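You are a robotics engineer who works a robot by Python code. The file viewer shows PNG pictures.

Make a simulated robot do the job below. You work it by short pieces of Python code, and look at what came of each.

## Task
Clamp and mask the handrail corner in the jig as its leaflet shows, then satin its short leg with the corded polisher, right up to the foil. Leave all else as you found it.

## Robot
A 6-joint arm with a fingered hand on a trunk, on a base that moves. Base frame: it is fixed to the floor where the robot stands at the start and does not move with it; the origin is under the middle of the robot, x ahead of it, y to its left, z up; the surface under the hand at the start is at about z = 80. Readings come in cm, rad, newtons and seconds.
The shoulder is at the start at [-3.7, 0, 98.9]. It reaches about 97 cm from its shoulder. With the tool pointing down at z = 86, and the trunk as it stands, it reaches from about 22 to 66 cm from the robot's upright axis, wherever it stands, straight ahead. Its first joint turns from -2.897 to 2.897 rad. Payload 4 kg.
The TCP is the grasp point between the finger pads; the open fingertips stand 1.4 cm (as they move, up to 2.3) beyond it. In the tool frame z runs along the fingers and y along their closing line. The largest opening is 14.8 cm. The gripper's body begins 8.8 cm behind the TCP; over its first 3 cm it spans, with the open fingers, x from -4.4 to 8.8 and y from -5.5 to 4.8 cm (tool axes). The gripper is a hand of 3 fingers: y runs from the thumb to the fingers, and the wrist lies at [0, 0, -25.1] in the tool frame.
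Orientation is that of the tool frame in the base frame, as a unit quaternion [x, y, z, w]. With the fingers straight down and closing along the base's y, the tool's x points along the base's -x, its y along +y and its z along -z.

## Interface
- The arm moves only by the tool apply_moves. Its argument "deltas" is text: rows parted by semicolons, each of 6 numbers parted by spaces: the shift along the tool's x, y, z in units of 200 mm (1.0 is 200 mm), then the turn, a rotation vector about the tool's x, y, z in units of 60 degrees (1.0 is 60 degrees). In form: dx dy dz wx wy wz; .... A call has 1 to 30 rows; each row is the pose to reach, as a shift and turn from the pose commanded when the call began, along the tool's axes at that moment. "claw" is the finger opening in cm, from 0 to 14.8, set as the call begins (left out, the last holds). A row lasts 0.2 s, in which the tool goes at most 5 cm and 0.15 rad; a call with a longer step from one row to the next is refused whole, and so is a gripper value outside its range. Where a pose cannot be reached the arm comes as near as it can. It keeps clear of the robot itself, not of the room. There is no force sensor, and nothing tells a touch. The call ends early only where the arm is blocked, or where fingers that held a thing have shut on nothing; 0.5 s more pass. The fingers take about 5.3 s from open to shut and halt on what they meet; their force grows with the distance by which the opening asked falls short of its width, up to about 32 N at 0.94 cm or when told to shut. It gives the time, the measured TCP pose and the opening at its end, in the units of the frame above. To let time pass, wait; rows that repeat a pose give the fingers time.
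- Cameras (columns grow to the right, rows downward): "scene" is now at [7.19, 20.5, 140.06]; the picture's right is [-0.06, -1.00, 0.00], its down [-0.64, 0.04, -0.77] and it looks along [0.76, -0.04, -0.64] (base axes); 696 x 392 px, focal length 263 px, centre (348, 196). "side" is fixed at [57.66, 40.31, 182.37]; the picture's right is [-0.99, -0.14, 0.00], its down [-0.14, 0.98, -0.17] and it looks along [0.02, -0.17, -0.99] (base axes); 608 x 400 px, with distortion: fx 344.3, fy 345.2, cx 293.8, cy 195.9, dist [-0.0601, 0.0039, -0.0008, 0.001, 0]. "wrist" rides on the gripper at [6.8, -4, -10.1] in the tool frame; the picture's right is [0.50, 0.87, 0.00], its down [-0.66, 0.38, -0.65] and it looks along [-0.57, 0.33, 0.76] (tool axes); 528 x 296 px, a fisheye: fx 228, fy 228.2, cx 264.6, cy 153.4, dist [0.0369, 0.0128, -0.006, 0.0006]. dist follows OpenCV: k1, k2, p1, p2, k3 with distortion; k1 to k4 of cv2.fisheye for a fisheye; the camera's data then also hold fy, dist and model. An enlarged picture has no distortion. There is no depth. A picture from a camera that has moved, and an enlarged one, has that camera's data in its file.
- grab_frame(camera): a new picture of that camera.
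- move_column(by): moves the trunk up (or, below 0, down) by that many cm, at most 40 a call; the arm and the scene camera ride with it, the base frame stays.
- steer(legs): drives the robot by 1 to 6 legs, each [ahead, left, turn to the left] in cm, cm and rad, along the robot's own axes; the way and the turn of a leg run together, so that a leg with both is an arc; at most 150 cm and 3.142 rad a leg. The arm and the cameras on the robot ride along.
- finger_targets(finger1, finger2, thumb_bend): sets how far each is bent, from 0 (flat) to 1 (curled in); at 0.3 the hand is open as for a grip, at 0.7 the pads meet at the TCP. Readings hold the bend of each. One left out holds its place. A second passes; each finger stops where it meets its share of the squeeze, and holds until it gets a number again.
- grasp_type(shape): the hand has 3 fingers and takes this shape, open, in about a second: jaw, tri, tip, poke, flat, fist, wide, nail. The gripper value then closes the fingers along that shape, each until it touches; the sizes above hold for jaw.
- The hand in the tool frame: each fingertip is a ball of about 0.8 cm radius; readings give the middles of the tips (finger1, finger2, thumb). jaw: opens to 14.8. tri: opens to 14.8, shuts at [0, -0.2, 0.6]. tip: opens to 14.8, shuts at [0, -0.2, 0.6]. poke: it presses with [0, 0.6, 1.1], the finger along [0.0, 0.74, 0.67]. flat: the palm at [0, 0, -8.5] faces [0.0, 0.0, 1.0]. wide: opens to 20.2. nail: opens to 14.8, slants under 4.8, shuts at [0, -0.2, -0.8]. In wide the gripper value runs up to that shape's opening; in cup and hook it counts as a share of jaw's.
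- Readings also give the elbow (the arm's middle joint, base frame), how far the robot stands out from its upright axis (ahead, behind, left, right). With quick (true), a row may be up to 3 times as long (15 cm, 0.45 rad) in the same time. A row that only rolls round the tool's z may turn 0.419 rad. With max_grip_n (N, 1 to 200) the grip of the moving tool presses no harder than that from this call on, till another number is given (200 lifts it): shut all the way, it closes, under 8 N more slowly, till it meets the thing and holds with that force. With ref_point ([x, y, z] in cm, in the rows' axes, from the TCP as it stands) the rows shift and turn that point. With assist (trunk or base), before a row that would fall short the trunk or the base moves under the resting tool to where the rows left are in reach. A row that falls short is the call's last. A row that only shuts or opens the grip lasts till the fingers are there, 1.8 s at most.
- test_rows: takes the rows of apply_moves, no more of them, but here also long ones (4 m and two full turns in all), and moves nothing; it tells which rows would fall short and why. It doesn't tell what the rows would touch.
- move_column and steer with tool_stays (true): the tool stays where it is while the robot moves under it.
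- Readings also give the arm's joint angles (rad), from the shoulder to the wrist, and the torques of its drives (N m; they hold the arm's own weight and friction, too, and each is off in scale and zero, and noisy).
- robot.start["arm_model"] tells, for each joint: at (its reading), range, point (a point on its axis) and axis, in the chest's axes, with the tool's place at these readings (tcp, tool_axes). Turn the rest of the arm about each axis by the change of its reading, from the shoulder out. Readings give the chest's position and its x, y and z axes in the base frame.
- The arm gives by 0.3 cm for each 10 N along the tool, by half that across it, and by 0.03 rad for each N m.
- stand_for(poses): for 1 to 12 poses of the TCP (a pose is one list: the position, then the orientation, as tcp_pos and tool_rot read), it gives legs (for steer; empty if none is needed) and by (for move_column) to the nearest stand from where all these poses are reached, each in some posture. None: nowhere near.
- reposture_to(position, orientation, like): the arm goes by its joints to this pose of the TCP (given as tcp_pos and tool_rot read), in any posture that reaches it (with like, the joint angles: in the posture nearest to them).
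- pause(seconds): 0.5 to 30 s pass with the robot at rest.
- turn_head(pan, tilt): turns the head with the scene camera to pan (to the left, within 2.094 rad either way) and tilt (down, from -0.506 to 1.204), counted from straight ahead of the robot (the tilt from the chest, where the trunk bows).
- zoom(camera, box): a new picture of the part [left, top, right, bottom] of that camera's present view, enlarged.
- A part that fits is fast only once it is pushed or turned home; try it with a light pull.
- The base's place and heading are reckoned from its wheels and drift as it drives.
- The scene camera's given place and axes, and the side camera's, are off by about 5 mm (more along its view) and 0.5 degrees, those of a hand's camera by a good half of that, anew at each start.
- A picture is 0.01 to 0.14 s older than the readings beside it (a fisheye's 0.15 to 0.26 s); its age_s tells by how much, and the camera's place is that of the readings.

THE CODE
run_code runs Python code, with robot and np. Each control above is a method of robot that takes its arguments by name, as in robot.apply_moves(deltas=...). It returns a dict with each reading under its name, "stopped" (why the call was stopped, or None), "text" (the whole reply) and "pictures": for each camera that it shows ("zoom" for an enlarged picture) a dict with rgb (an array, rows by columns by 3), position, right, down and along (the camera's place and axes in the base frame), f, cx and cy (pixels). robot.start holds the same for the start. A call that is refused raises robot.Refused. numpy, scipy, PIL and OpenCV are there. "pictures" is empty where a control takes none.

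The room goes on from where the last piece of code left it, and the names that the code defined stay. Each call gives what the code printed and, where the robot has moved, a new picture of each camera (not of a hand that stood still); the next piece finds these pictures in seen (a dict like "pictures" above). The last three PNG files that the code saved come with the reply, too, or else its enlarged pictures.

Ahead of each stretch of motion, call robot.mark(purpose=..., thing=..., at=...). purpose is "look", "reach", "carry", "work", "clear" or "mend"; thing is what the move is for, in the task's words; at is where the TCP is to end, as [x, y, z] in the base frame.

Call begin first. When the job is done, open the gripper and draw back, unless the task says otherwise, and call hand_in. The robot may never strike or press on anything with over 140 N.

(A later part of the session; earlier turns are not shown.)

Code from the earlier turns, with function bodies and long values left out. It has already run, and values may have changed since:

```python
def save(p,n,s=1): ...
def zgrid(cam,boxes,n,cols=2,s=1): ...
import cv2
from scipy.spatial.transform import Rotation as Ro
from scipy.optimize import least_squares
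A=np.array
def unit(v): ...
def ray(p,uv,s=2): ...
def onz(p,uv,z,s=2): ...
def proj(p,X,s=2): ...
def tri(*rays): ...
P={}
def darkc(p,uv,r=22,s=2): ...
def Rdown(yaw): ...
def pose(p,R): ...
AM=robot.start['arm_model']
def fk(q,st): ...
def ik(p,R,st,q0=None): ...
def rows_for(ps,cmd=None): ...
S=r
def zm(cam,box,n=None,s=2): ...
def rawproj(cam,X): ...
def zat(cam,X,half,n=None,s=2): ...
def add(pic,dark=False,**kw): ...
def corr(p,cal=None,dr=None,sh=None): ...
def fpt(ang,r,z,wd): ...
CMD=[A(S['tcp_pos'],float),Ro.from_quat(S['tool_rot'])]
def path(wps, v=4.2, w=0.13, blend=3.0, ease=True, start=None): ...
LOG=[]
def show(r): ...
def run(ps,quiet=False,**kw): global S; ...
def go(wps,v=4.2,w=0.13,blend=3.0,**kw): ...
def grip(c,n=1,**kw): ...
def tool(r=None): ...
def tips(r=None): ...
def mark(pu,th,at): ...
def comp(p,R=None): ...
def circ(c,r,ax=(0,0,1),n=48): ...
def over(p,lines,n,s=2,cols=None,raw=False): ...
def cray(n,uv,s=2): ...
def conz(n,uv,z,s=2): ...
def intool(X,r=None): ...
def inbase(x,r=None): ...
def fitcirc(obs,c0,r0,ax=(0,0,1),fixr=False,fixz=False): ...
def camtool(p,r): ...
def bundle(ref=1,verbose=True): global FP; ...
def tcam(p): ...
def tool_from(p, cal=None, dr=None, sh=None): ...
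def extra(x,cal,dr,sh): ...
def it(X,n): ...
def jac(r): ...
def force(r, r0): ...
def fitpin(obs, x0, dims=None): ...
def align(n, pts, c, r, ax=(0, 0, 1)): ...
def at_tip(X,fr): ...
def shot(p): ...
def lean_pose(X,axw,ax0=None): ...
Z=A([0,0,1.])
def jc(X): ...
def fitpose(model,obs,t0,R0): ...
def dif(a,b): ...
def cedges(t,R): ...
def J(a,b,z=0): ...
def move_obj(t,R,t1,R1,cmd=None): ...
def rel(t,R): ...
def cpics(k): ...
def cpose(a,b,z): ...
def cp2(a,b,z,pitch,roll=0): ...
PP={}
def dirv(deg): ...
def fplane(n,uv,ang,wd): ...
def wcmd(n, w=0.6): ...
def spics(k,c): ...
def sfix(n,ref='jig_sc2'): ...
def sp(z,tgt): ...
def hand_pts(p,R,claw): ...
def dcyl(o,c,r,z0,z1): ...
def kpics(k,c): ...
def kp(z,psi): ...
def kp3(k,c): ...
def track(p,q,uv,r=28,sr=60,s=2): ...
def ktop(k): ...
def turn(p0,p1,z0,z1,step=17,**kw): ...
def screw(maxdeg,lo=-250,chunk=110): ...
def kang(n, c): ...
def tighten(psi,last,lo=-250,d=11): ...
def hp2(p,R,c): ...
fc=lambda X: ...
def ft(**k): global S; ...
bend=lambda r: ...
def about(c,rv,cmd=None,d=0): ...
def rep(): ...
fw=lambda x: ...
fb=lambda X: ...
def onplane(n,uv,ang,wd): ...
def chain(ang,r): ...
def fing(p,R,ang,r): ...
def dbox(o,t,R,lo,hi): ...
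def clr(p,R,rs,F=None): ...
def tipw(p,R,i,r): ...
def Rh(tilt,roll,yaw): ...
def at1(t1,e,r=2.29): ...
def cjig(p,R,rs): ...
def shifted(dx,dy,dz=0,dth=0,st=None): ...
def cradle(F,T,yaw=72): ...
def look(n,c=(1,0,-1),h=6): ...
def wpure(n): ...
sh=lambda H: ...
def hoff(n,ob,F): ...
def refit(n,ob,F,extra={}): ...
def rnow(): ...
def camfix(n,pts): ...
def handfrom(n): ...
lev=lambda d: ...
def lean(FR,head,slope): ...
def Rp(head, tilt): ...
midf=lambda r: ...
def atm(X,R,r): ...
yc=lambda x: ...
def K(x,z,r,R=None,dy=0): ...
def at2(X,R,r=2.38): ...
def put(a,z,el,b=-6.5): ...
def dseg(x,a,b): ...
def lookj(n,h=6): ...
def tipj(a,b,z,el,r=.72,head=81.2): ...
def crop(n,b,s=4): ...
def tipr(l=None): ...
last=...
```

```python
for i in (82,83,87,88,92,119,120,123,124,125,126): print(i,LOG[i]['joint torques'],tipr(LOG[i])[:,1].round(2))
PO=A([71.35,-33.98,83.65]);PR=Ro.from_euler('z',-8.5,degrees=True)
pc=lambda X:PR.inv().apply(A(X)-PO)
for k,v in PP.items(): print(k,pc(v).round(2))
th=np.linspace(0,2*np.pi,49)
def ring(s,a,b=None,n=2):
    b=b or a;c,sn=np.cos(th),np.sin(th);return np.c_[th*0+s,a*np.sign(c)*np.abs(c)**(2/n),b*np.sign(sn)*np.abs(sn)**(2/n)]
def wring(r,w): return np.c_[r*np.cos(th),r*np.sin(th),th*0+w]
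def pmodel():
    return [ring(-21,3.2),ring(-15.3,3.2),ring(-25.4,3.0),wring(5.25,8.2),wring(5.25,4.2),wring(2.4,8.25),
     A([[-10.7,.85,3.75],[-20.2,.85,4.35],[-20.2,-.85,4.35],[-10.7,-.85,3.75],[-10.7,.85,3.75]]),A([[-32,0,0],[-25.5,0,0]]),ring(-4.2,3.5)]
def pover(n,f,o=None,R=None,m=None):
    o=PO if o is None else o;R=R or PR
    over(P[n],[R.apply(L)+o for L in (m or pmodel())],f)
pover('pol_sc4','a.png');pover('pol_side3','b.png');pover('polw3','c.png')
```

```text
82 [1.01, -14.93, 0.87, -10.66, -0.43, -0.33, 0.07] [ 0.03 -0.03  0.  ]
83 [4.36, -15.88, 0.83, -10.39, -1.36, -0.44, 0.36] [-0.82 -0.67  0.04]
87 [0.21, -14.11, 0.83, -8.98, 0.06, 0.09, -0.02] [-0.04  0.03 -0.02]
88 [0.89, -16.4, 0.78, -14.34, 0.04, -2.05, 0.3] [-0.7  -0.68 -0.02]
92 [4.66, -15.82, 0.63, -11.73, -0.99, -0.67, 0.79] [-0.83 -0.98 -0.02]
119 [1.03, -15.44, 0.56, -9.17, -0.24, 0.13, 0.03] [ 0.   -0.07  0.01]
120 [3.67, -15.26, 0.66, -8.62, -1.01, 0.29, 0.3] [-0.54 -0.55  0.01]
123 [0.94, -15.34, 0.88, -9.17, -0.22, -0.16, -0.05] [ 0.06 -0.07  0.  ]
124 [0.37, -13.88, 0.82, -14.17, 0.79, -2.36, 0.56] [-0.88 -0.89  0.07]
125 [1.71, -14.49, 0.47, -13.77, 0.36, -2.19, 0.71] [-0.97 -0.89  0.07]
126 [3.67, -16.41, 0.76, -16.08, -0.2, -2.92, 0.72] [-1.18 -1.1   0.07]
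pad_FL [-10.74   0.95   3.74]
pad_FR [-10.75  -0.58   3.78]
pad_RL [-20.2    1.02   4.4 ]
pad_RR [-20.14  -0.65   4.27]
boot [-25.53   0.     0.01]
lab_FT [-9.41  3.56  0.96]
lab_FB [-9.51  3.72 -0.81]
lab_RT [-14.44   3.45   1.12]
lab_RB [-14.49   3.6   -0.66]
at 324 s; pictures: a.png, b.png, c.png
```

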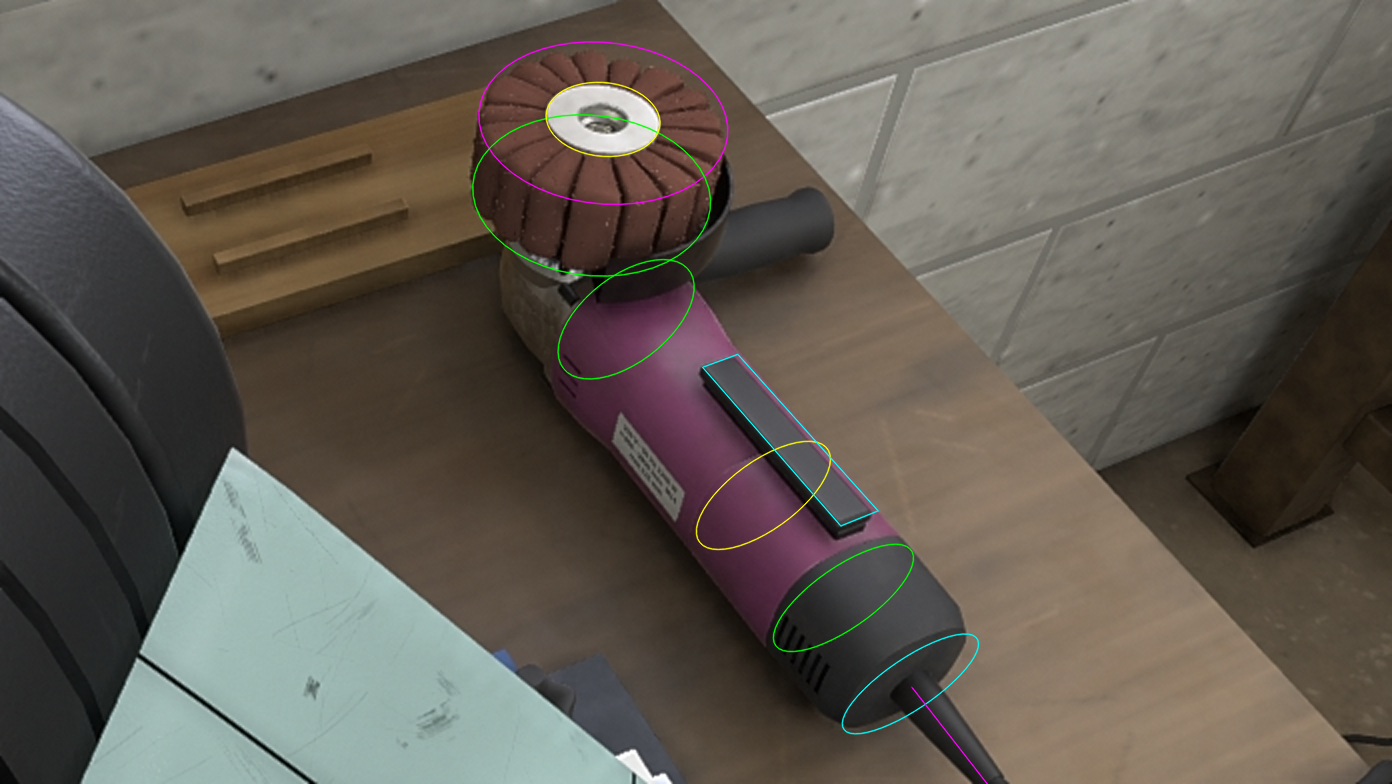

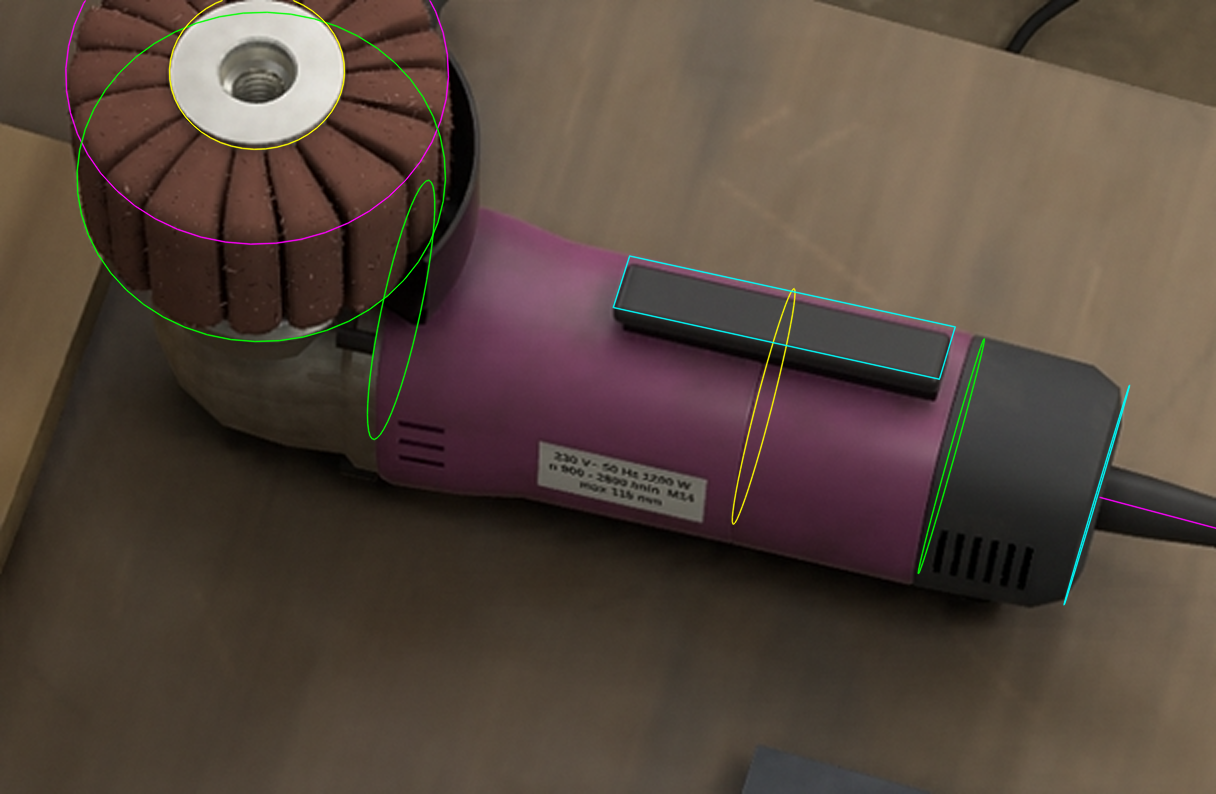

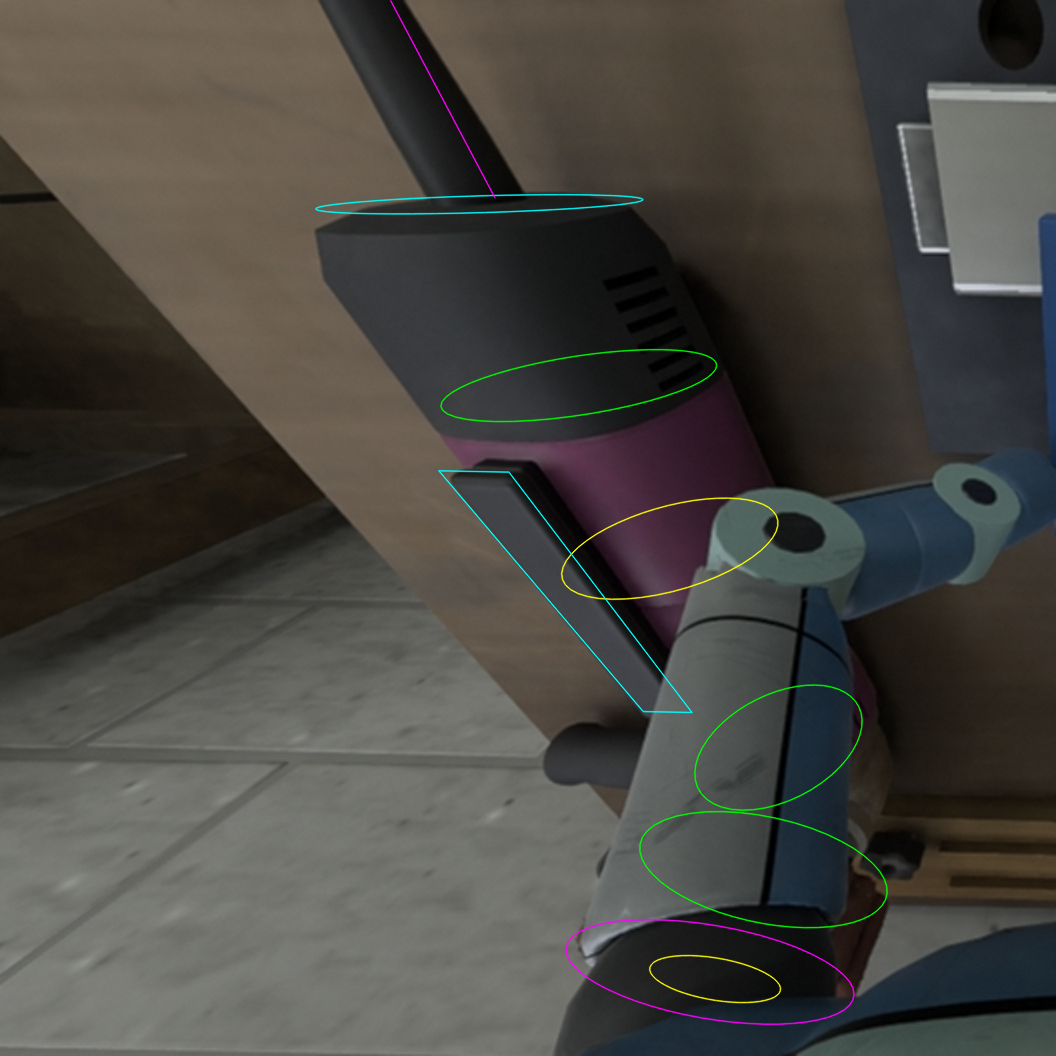

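```python
sil={'pol_side3':[(580,245),(970,336),(1092,366),(520,497),(732,541),(912,583),(1030,606)],
'pol_sc4':[(612,448),(690,547),(766,642),(822,714),(740,358),(896,535),(960,610)],
'polw3':[(323,282),(442,436),(666,243),(723,377),(773,483)],
'polw5':[(562,545),(490,722),(716,160)],
'polw4':[(84,413),(170,497),(330,462),(298,403)]}
def fitcyl(ell):
    def f(x):
        o=PO+PR.apply([0,x[0],x[1]]);R=PR*Ro.from_euler('ZY',[x[2],x[3]],degrees=True);a=x[4];b=x[5] if ell else a;res=[]
        for n,L in sil.items():
            for uv in L:
                c,d=cray(n,uv);c=R.inv().apply(c-o)[1:];d=unit(R.inv().apply(d)[1:]);nn=A([-d[1],d[0]])
                res.append(abs(c@nn)-np.hypot(a*nn[0],b*nn[1]))
        return A(res)
    s=least_squares(f,[0,0,0,0,3.3,3.3]);print(s.x.round(2),s.fun.round(2));return s.x
fitcyl(0);fitcyl(1)
for n,L in {'pol_side3':[(485,210),(385,484)],'pol_sc4':[(555,395),(692,282)]}.items():
    o=[]
    for uv in L:
        c,d=cray(n,uv);c=pc(c);d=PR.inv().apply(d);dd=unit(d[1:]);nn=A([-dd[1],dd[0]]);t=-(c[1:]@d[1:])/(d[1:]@d[1:]);o.append((round(c[1:]@nn,2),round(c[0]+t*d[0],2)))
    print(n,o,nn)
# paddle corners, guard, handle
print('RL',pc(tri(cray('pol_side3',(938,385)),cray('pol_sc4',(838,527)),cray('polw3',(506,475)))[0]))
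print('RR',pc(tri(cray('pol_side3',(950,335)),cray('pol_sc4',(871,514)),cray('polw3',(452,477)))[0]))
print('FL',pc(tri(cray('pol_side3',(613,312)),cray('pol_sc4',(700,370)))[0]))
print('FR',pc(tri(cray('pol_side3',(629,264)),cray('pol_sc4',(733,357)))[0]))
print('guard end top',tri(cray('pol_side3',(426,264)),cray('pol_sc4',(603,266))),pc(tri(cray('pol_side3',(426,264)),cray('pol_sc4',(603,266)))[0]))
print('guard end bot',pc(tri(cray('pol_side3',(424,322)),cray('pol_sc4',(599,302)))[0]))
for z in (82.5,83.6,84.5): print('handle end',pc(conz('pol_sc4',(820,218),z)))
```

```text
[1.22 0.21 1.96 0.89 3.29 3.3 ] [ 0.11 -0.02 -0.1   0.13  0.04  0.08 -0.01 -0.07 -0.04 -0.05 -0.01  0.04 -0.03 -0.12  0.12  0.13 -0.13 -0.17 -0.06  0.06  0.08  0.09 -0.09 -0.05
  0.05  0.01]
[ 1.38  0.41  2.65 -0.08  3.19  3.46] [ 0.12 -0.01 -0.08  0.13  0.04  0.08 -0.   -0.06 -0.02 -0.02  0.03  0.05 -0.02 -0.11  0.12  0.11 -0.14 -0.17 -0.07  0.06  0.07  0.09 -0.09 -0.08
  0.02 -0.03]
pol_side3 [(np.float64(-3.13), np.float64(-5.98)), (np.float64(4.6), np.float64(-4.84))] [ 0.83 -0.55]
pol_sc4 [(np.float64(4.49), np.float64(-5.17)), (np.float64(-3.28), np.float64(-4.83))] [ 0.82 -0.57]
RL [-20.26   1.11   4.56]
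RR [-20.13  -0.54   4.38]
FL [-10.72   0.96   3.68]
FR [-10.75  -0.59   3.76]
guard end top (array([ 66.15, -30.31,  89.66]), [0.14, 0.14]) [-5.69  2.86  6.01]
guard end bot [-5.67  2.82  3.75]
handle end [ -1.31 -12.75  -1.15]
handle end [ -2.21 -11.82  -0.05]
handle end [ -2.94 -11.06   0.85]
at 324 s; pictures: none, as the robot has not moved
```

```python
pts={'hub':{'pol_side3':(258,71),'pol_sc4':(603,119)},
'RL':{'pol_side3':(938,385),'pol_sc4':(838,527),'polw3':(506,475)},'RR':{'pol_side3':(950,335),'pol_sc4':(871,514),'polw3':(452,477)},
'FL':{'pol_side3':(613,312),'pol_sc4':(700,370)},'FR':{'pol_side3':(629,264),'pol_sc4':(733,357)},
'lFT':{'pol_side3':(540,442),'pol_sc4':(620,413),'polw5':(867,83)},'lFB':{'pol_side3':(537,484),'pol_sc4':(611,441),'polw5':(740,165)},
'lRT':{'pol_side3':(707,479),'pol_sc4':(685,492),'polw5':(662,499)},'lRB':{'pol_side3':(702,523),'pol_sc4':(675,521),'polw5':(596,505)}}
rim={'pol_side3':[(170,72),(344,70),(256,145),(195,124),(318,124),(197,19),(318,18)],'pol_sc4':[(546,116),(660,122),(600,85),(606,154)]}
def f(x):
    R=Ro.from_euler('ZYX',x[3:6],degrees=True);o=x[:3];a,hw,ps0,ps1,pw0,pw1,pu,l0,l1,lu,lw,rr=x[6:];res=[]
    M={'hub':(0,0,hw),'RL':(ps1,pu,pw1),'RR':(ps1,-pu,pw1),'FL':(ps0,pu,pw0),'FR':(ps0,-pu,pw0),'lFT':(l0,lu,lw),'lFB':(l0,lu,-lw),'lRT':(l1,lu,lw),'lRB':(l1,lu,-lw)}
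    for n,L in sil.items():
        for uv in L:
            c,d=cray(n,uv);c=R.inv().apply(c-o)[1:];d=unit(R.inv().apply(d)[1:]);res.append(abs(c@A([-d[1],d[0]]))-a)
    for k,D in pts.items():
        for n,uv in D.items():
            c,d=cray(n,uv);res+=list(np.cross(R.apply(M[k])+o-c,d))
    for n,L in rim.items():
        for uv in L:
            c,d=cray(n,uv);c=R.inv().apply(c-o);d=R.inv().apply(d);X=c+d*(hw-c[2])/d[2];res.append(2*(np.hypot(*X[:2])-rr))
    return A(res)
s=least_squares(f,[*PO,-7,0,5,3.3,8.2,-10.7,-20.2,3.7,4.4,.8,-9.4,-14.4,3.3,.9,2.4]);print(s.x.round(2),s.fun.std())
PO=s.x[:3];PR=Ro.from_euler('ZYX',s.x[3:6],degrees=True);PX=s.x[6:]
def pmodel():
    a,hw,ps0,ps1,pw0,pw1,pu,l0,l1,lu,lw,rr=PX
    return [ring(ps1-.55,a),ring(ps1+5,a),ring(ps1-5,a-.5),wring(5.25,hw-.7),wring(5.25,hw-3.7),wring(rr,hw),
     A([[ps0,pu,pw0],[ps1,pu,pw1],[ps1,-pu,pw1],[ps0,-pu,pw0],[ps0,pu,pw0]]),A([[-32,0,0],[-25.5,0,0]]),ring(-4.2,3.85),A([[-1,0,0],[-1,-14,0]])]
pover('pol_sc4','a.png');pover('pol_side3','b.png');pover('polw5','c.png')
```

```text
[ 71.05 -33.27  83.15  -7.82   2.52   4.16   3.3    8.81 -10.55 -19.93   3.86   3.95   0.81  -9.06 -14.04   3.14   0.89   2.42] 0.05343577225402556
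at 324 s; pictures: a.png, b.png, c.png
```

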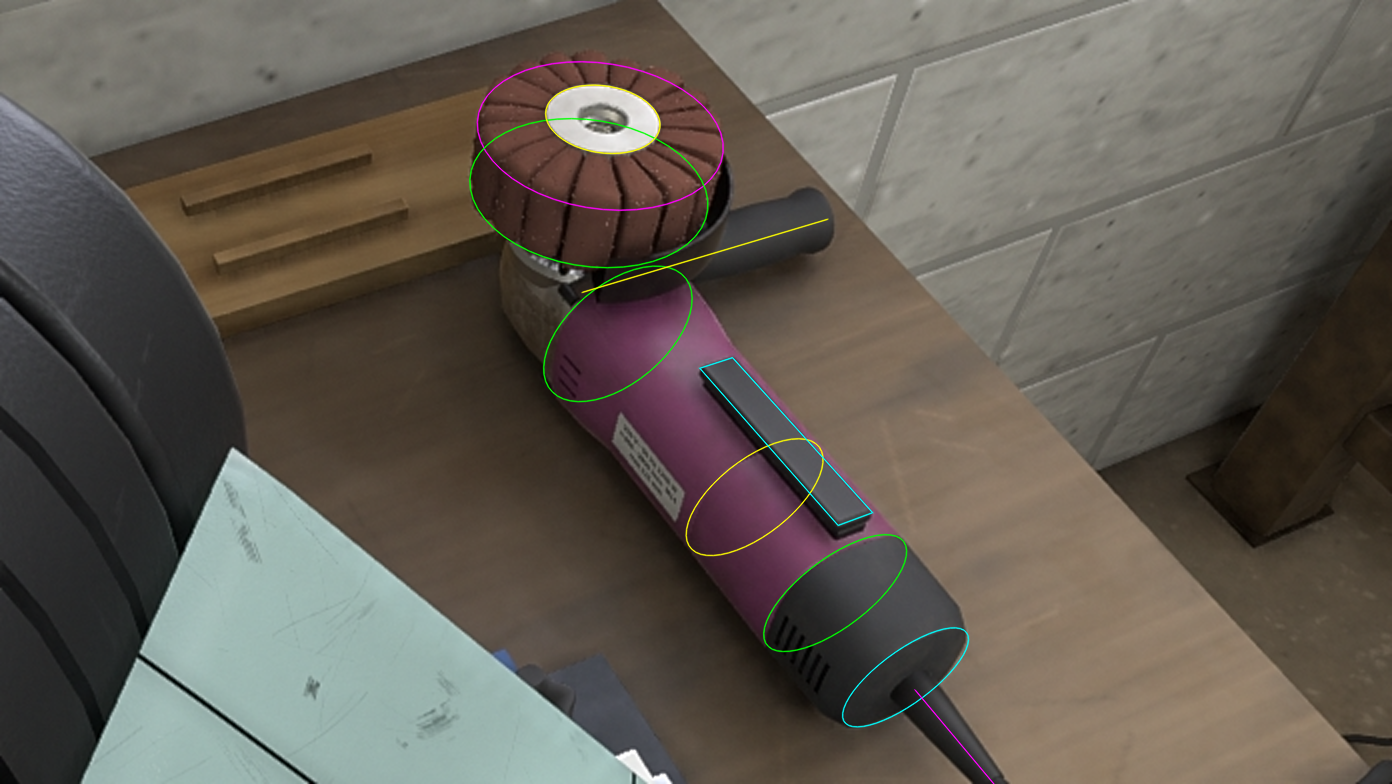

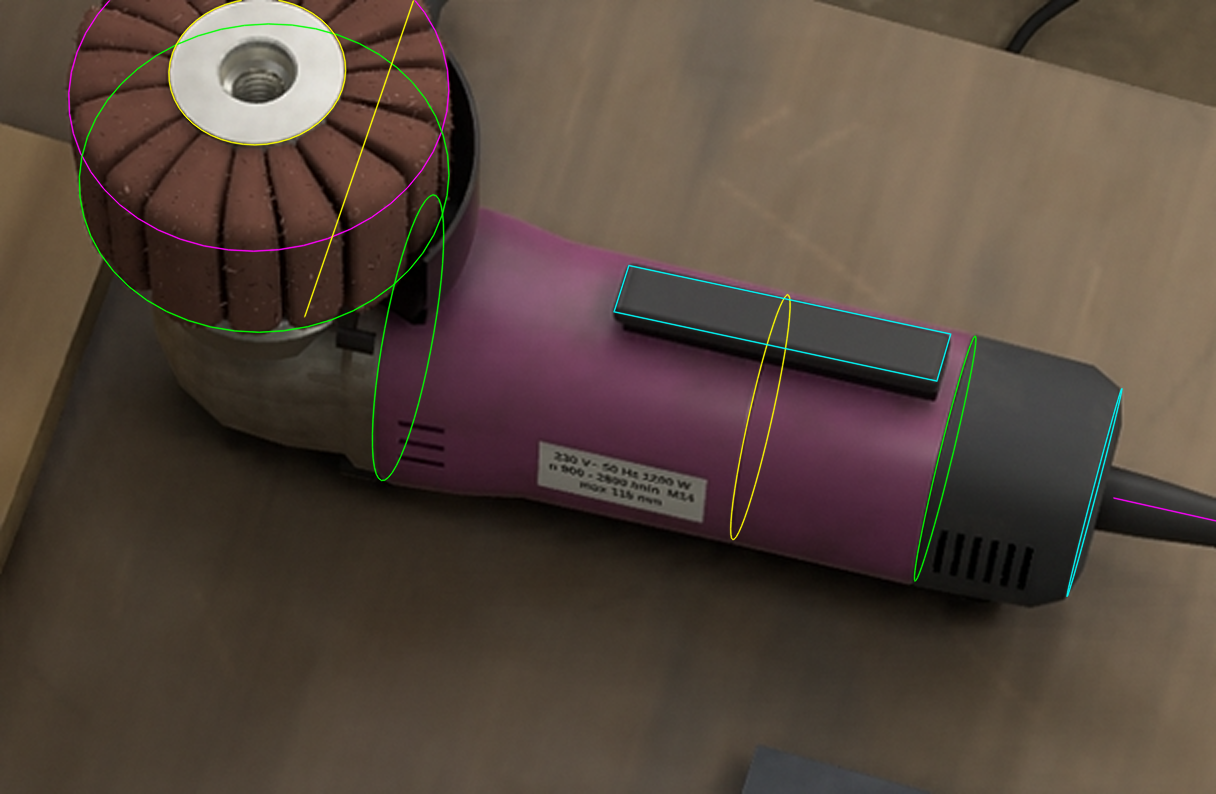

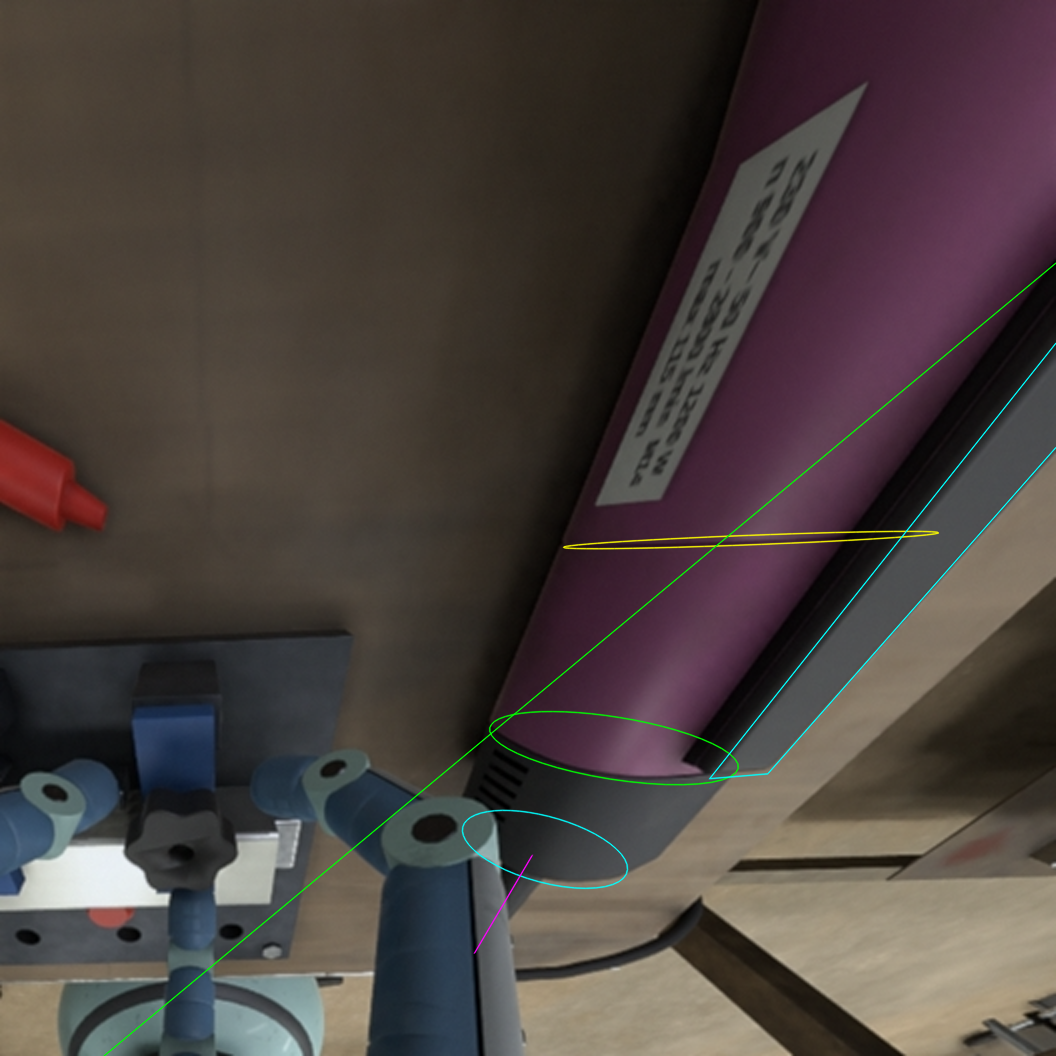

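```python
PO0,PR0=PO.copy(),PR
t=CMD[0]+[0,0,7];mark('clear','foil',t)
go([(t,CMD[1])],v=3)
lookj('q1',9)
```

```text
t 324.9 tcp [51.29, 1.69, 93.39] err [ 0.08 -0.1  -0.16] rot [-0.11  0.12 -0.03] w 2.58 stopped None
  bend [0.66, 0.66, 0.58] tips [[1.26, 0.78, 0.66], [-1.27, 0.95, 0.61], [-0.01, -3.11, 0.61]] 
  q [-0.555, -0.155, 0.0, 2.197, -0.131, 0.932, -0.949] tau [0.26, -10.86, 0.63, -9.13, 0.06, 0.23, -0.05] chest [15.79, -8.95, 99.48]
[[4.11, -5.89, 11.68], [3.94, -8.42, 11.73], [8.0, -7.16, 11.74]] [1.48 1.59 3.11]
at 325 s; pictures: scene, wrist, side, a.png, b.png, c.png
```

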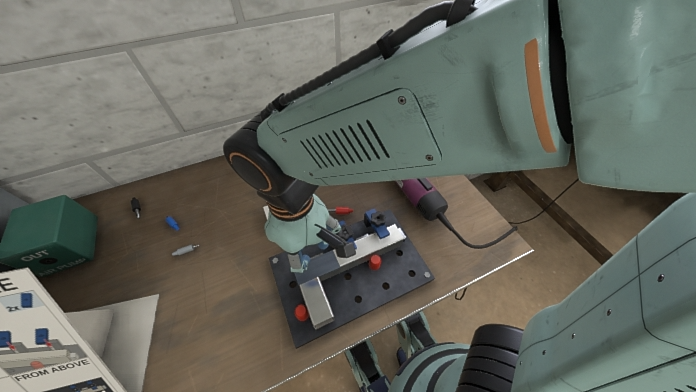

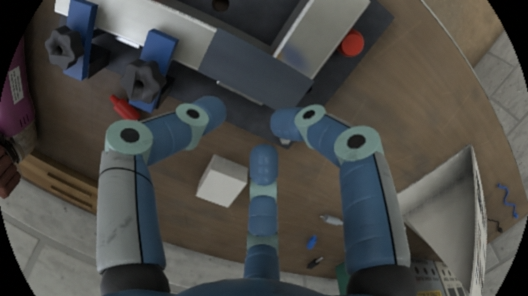

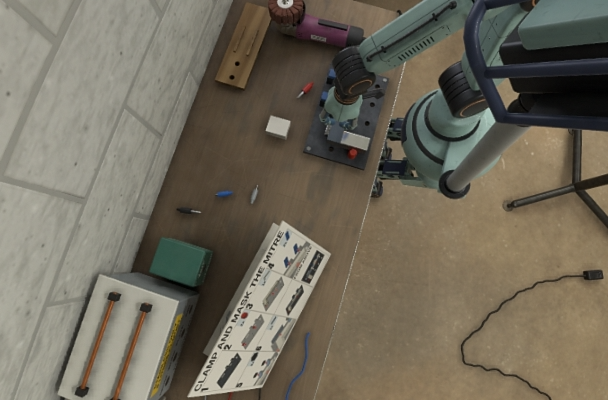

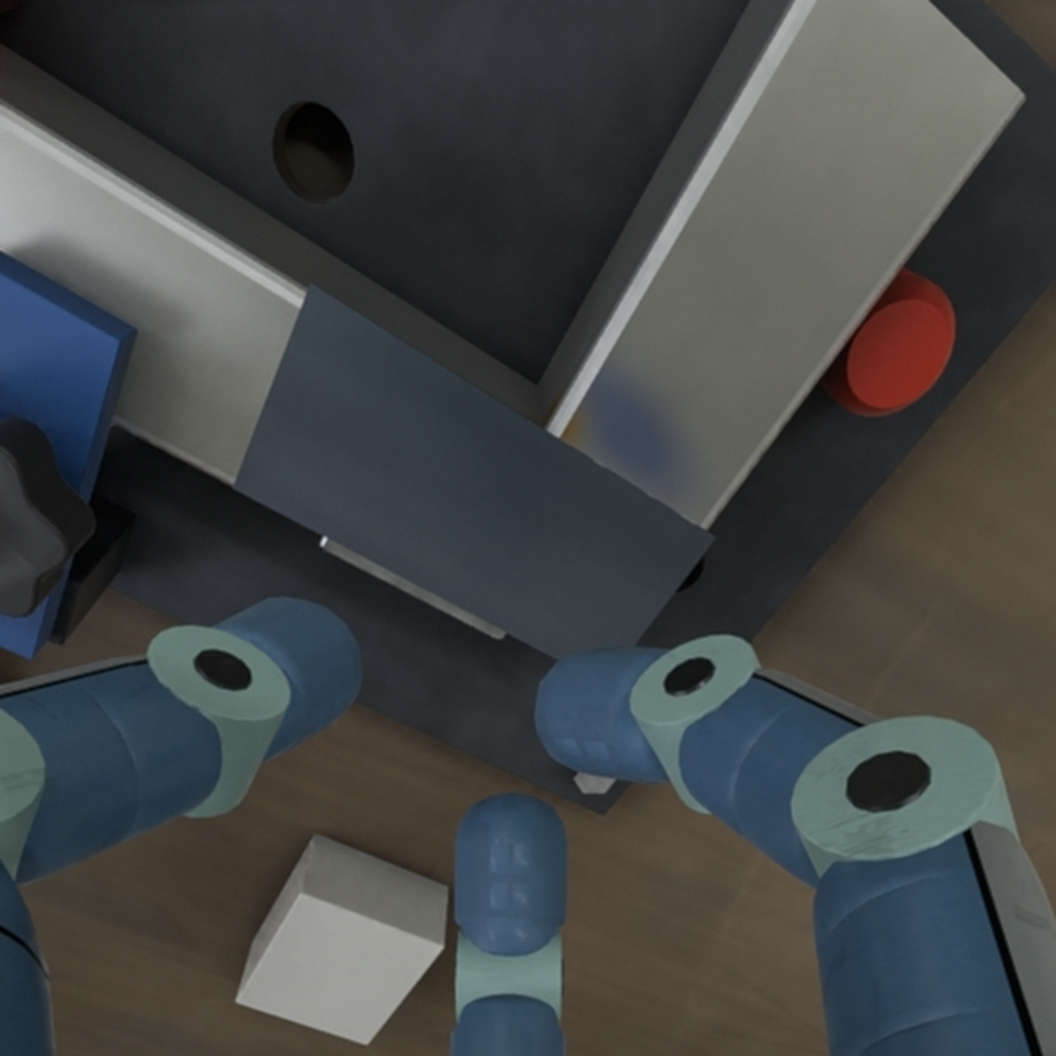

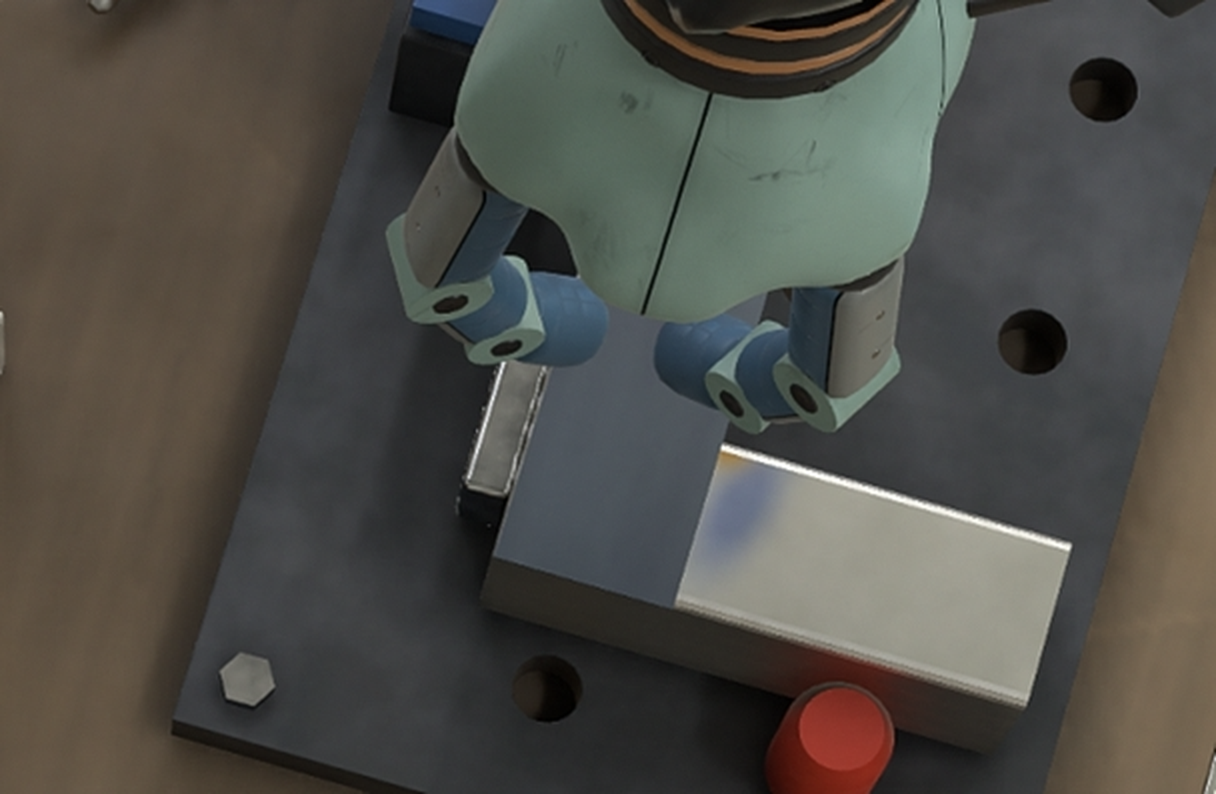

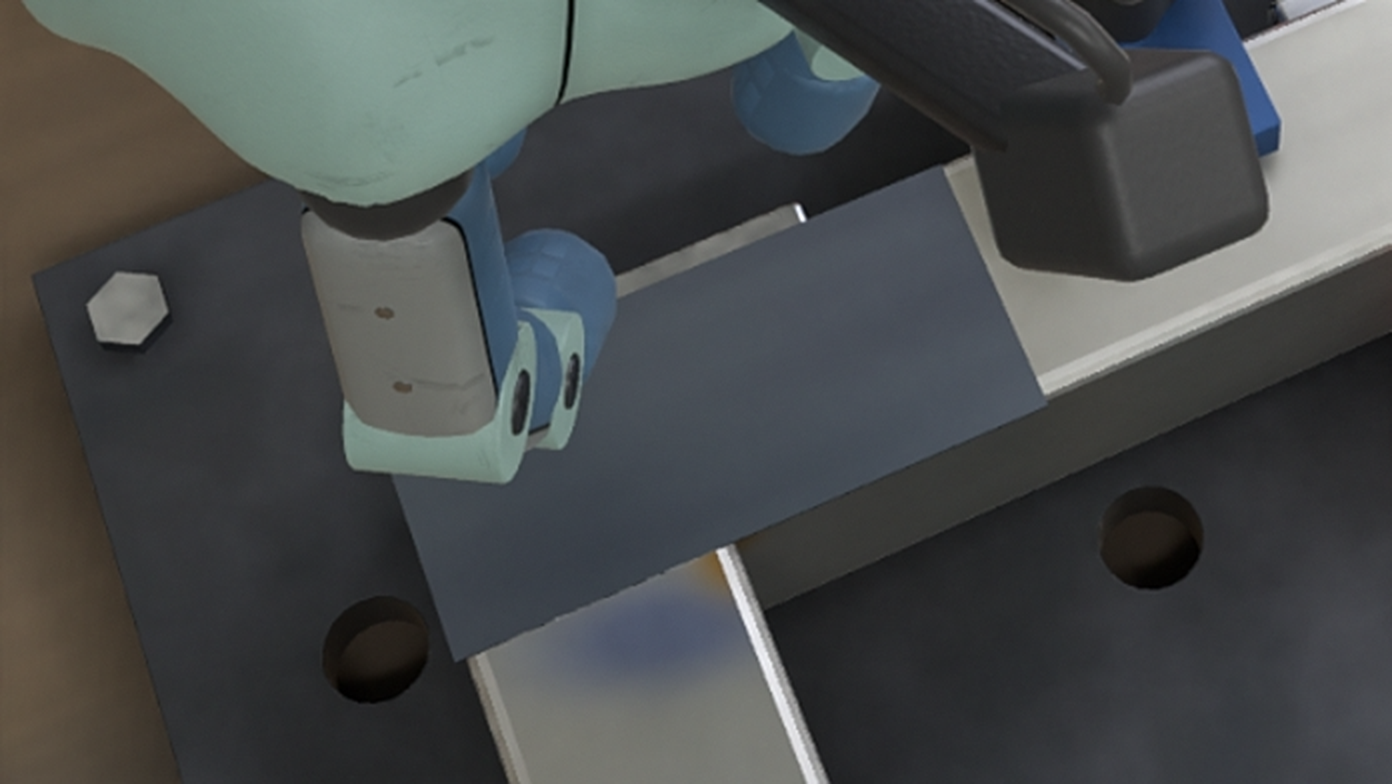

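```python
es=dirv(-7.8) if np.linalg.norm(dirv(-7.8)-[.99,-.136,0])<.05 else A([np.cos(np.radians(-7.8)),np.sin(np.radians(-7.8)),0]);eu=np.cross(Z,es)
def Rl(lean,back=0,hd=-7.8):
    # wrist leaning to the right by lean, and to the polisher's rear by back (deg)
    return Ro.from_euler('ZXY',[hd,lean,-back],degrees=True)*Rdown(0)
print(Rl(35).as_matrix().round(2),Rl(0,20).as_matrix().round(2))
ax=lambda s:PO+PR.apply([s,0,0])
R=Rl(35);t=ax(-13.5)-12*R.apply([0,0,1])+1.3*R.apply([0,1,0]);print(t,ik(t,R,S))
mark('reach','corded polisher',t)
go([(A([54,-14,98]),Rl(12)),(t,R)],v=2.4,blend=12,claw=13,max_grip_n=200)
P['r1']=zat('wrist',ax(-14),12,'a.png');wcmd('r1')
P['r1z']=zat('wrist',ax(-15)+[0,0,3],6,'b.png');wcmd('r1z')
P['r1d']=zat('side',J(3.3,-2,4),7,'c.png')
```

```text
[[-0.99  0.11  0.08]
 [ 0.14  0.81  0.57]
 [ 0.    0.57 -0.82]] [[-0.93  0.14  0.34]
 [ 0.13  0.99 -0.05]
 [-0.34  0.   -0.94]]
[ 56.89 -37.2   94.32] (array([ 0.75,  0.42,  0.  ,  1.51,  0.55,  1.55, -2.51]), 0.0)
t 329.2 tcp [57.08, -37.39, 94.29] err [ 0.19 -0.19 -0.03] rot [ 0.12 -0.06 -0.03] w 13.06 stopped None
  bend [0.35, 0.35, 0.35] tips [[6.32, 3.75, 0.57], [-6.31, 3.69, 0.66], [0.06, -7.35, 0.63]] 
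  q [0.754, 0.429, 0.0, 1.496, 0.552, 1.557, -2.515] tau [2.32, -26.83, 0.8, -9.09, 0.32, 0.6, 0.0] chest [15.8, -8.94, 99.48]
at 329 s; pictures: scene, wrist, side, a.png, b.png, c.png
```

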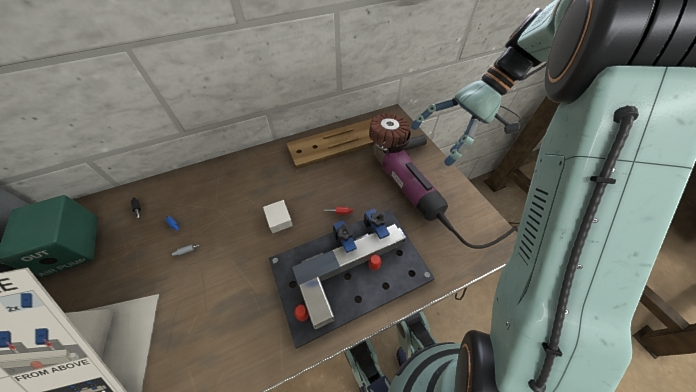

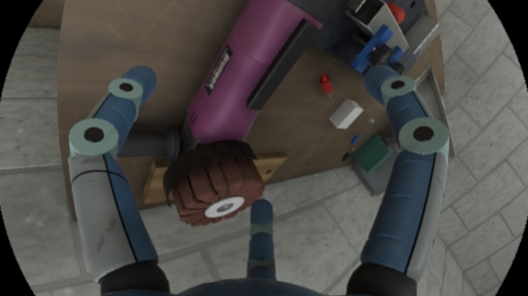

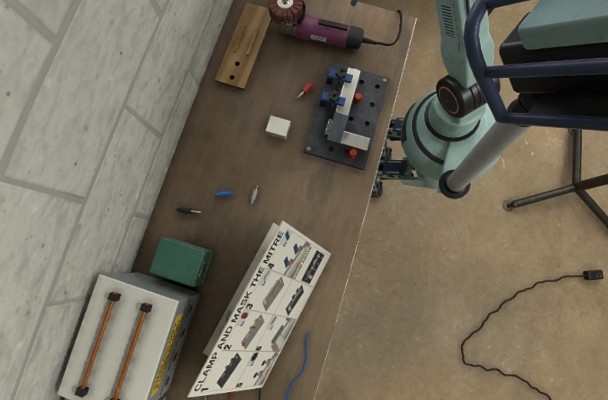

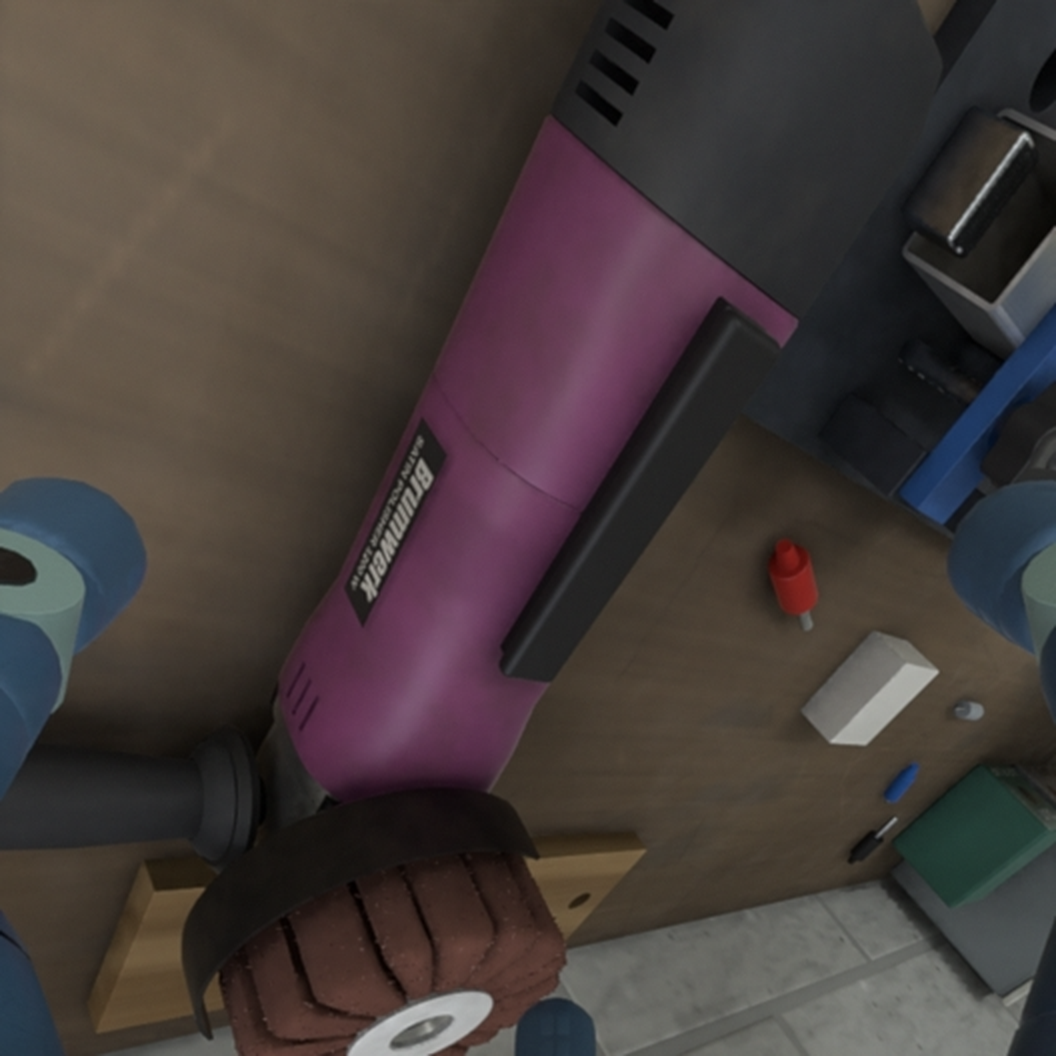

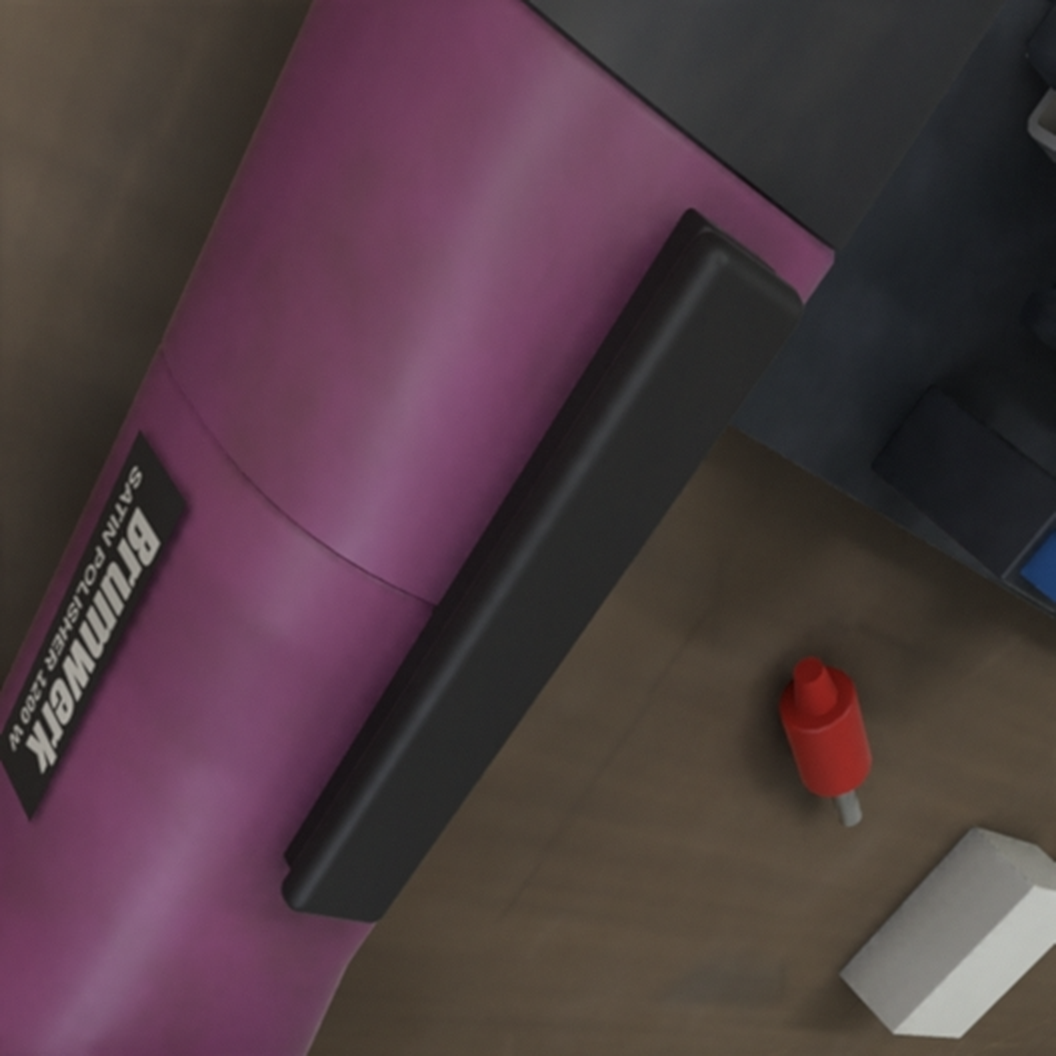

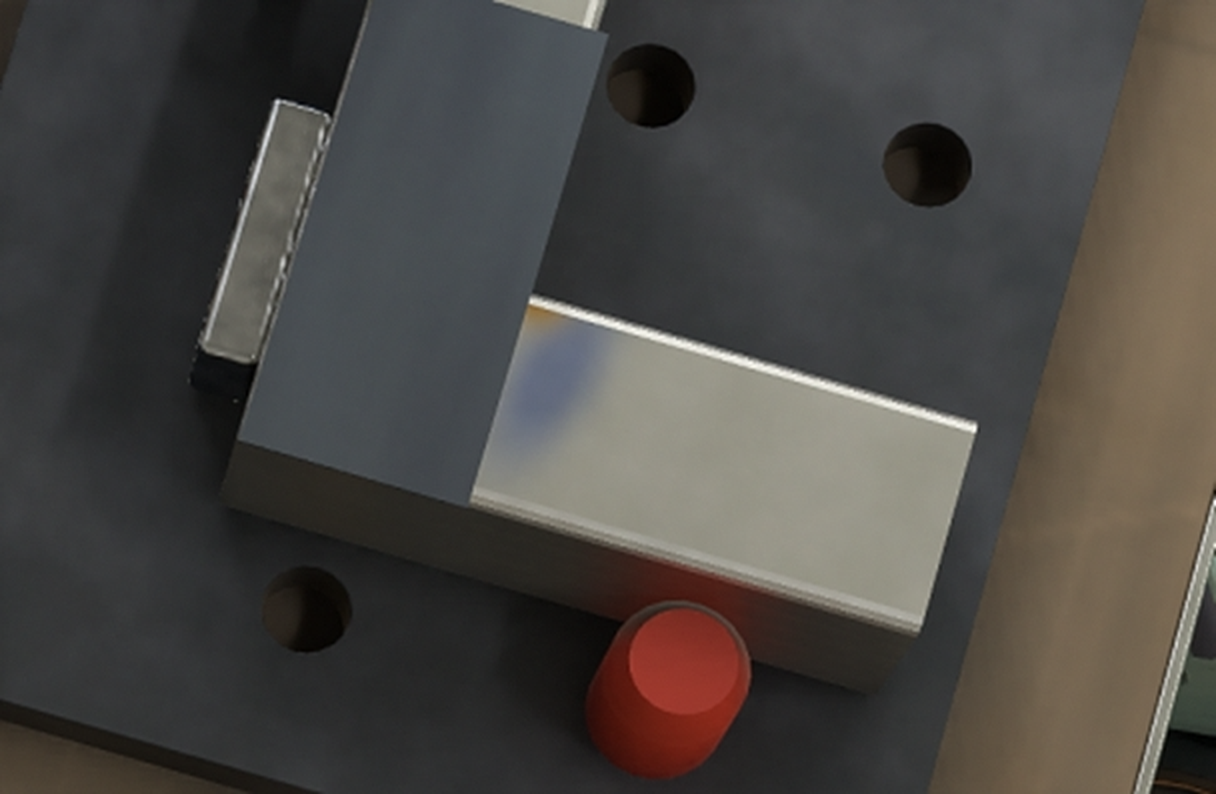

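```python
def bright(p,g=.5): return (255*(p['rgb']/255.)**g).astype(np.uint8)
a=zat('wrist',ax(-20)+[0,0,3.6],1.8);b=zat('wrist',ax(-10.7)+[0,0,3.6],2.2);c=zat('wrist',PO+PR.apply([-3,-3,-2]),4);d=zat('wrist',PO+PR.apply([-23,-1,0]),5)
save(np.vstack([np.hstack([cv2.resize(bright(x),(528,528)) for x in r]) for r in ((a,b),(c,d))]),'a.png')
a=zat('side',PO+PR.apply([-3,3,-2]),4);b=zat('side',PO+PR.apply([-23,3,-2]),4);c=zat('scene',PO+PR.apply([-3,3,-2]),4);d=zat('scene',PO+PR.apply([-22,0,1]),5)
save(np.vstack([np.hstack([cv2.resize(bright(x),(640,400)) for x in r]) for r in ((a,b),(c,d))]),'b.png')
sil['r1']=[(551,117),(434,372),(338,577),(604,0),(798,319),(942,80),(540,698)]
pts['RL']['r1']=(780,351);pts['RR']['r1']=(738,320);pts['FL']['r1']=(552,681);pts['FR']['r1']=(508,674);pts['hub']['r1']=(421,1030)
rim['r1']=[(493,1000),(430,996),(372,1027),(470,1033)]
s=least_squares(f,s.x,loss='soft_l1',f_scale=.1);print(s.x.round(2),s.fun.std(),s.fun[:33].round(2))
PO=s.x[:3];PR=Ro.from_euler('ZYX',s.x[3:6],degrees=True);PX=s.x[6:]
pover('r1','c.png')
```

```text
[ 71.09 -33.19  83.32  -7.82   2.23   4.83   3.28   8.62 -10.66 -19.98   3.84   3.94   0.8   -9.14 -14.1    3.15   0.88   2.44] 0.09484347478319957 [ 0.1   0.02 -0.05  0.17  0.04  0.05 -0.06 -0.01 -0.02 -0.07 -0.06  0.02 -0.   -0.07  0.14  0.18 -0.18 -0.2  -0.07  0.06  0.05  0.12 -0.07 -0.
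  0.02 -0.03 -0.05  0.01  0.13 -0.07  0.01 -0.32  0.1 ]
at 329 s; pictures: a.png, b.png, c.png
```

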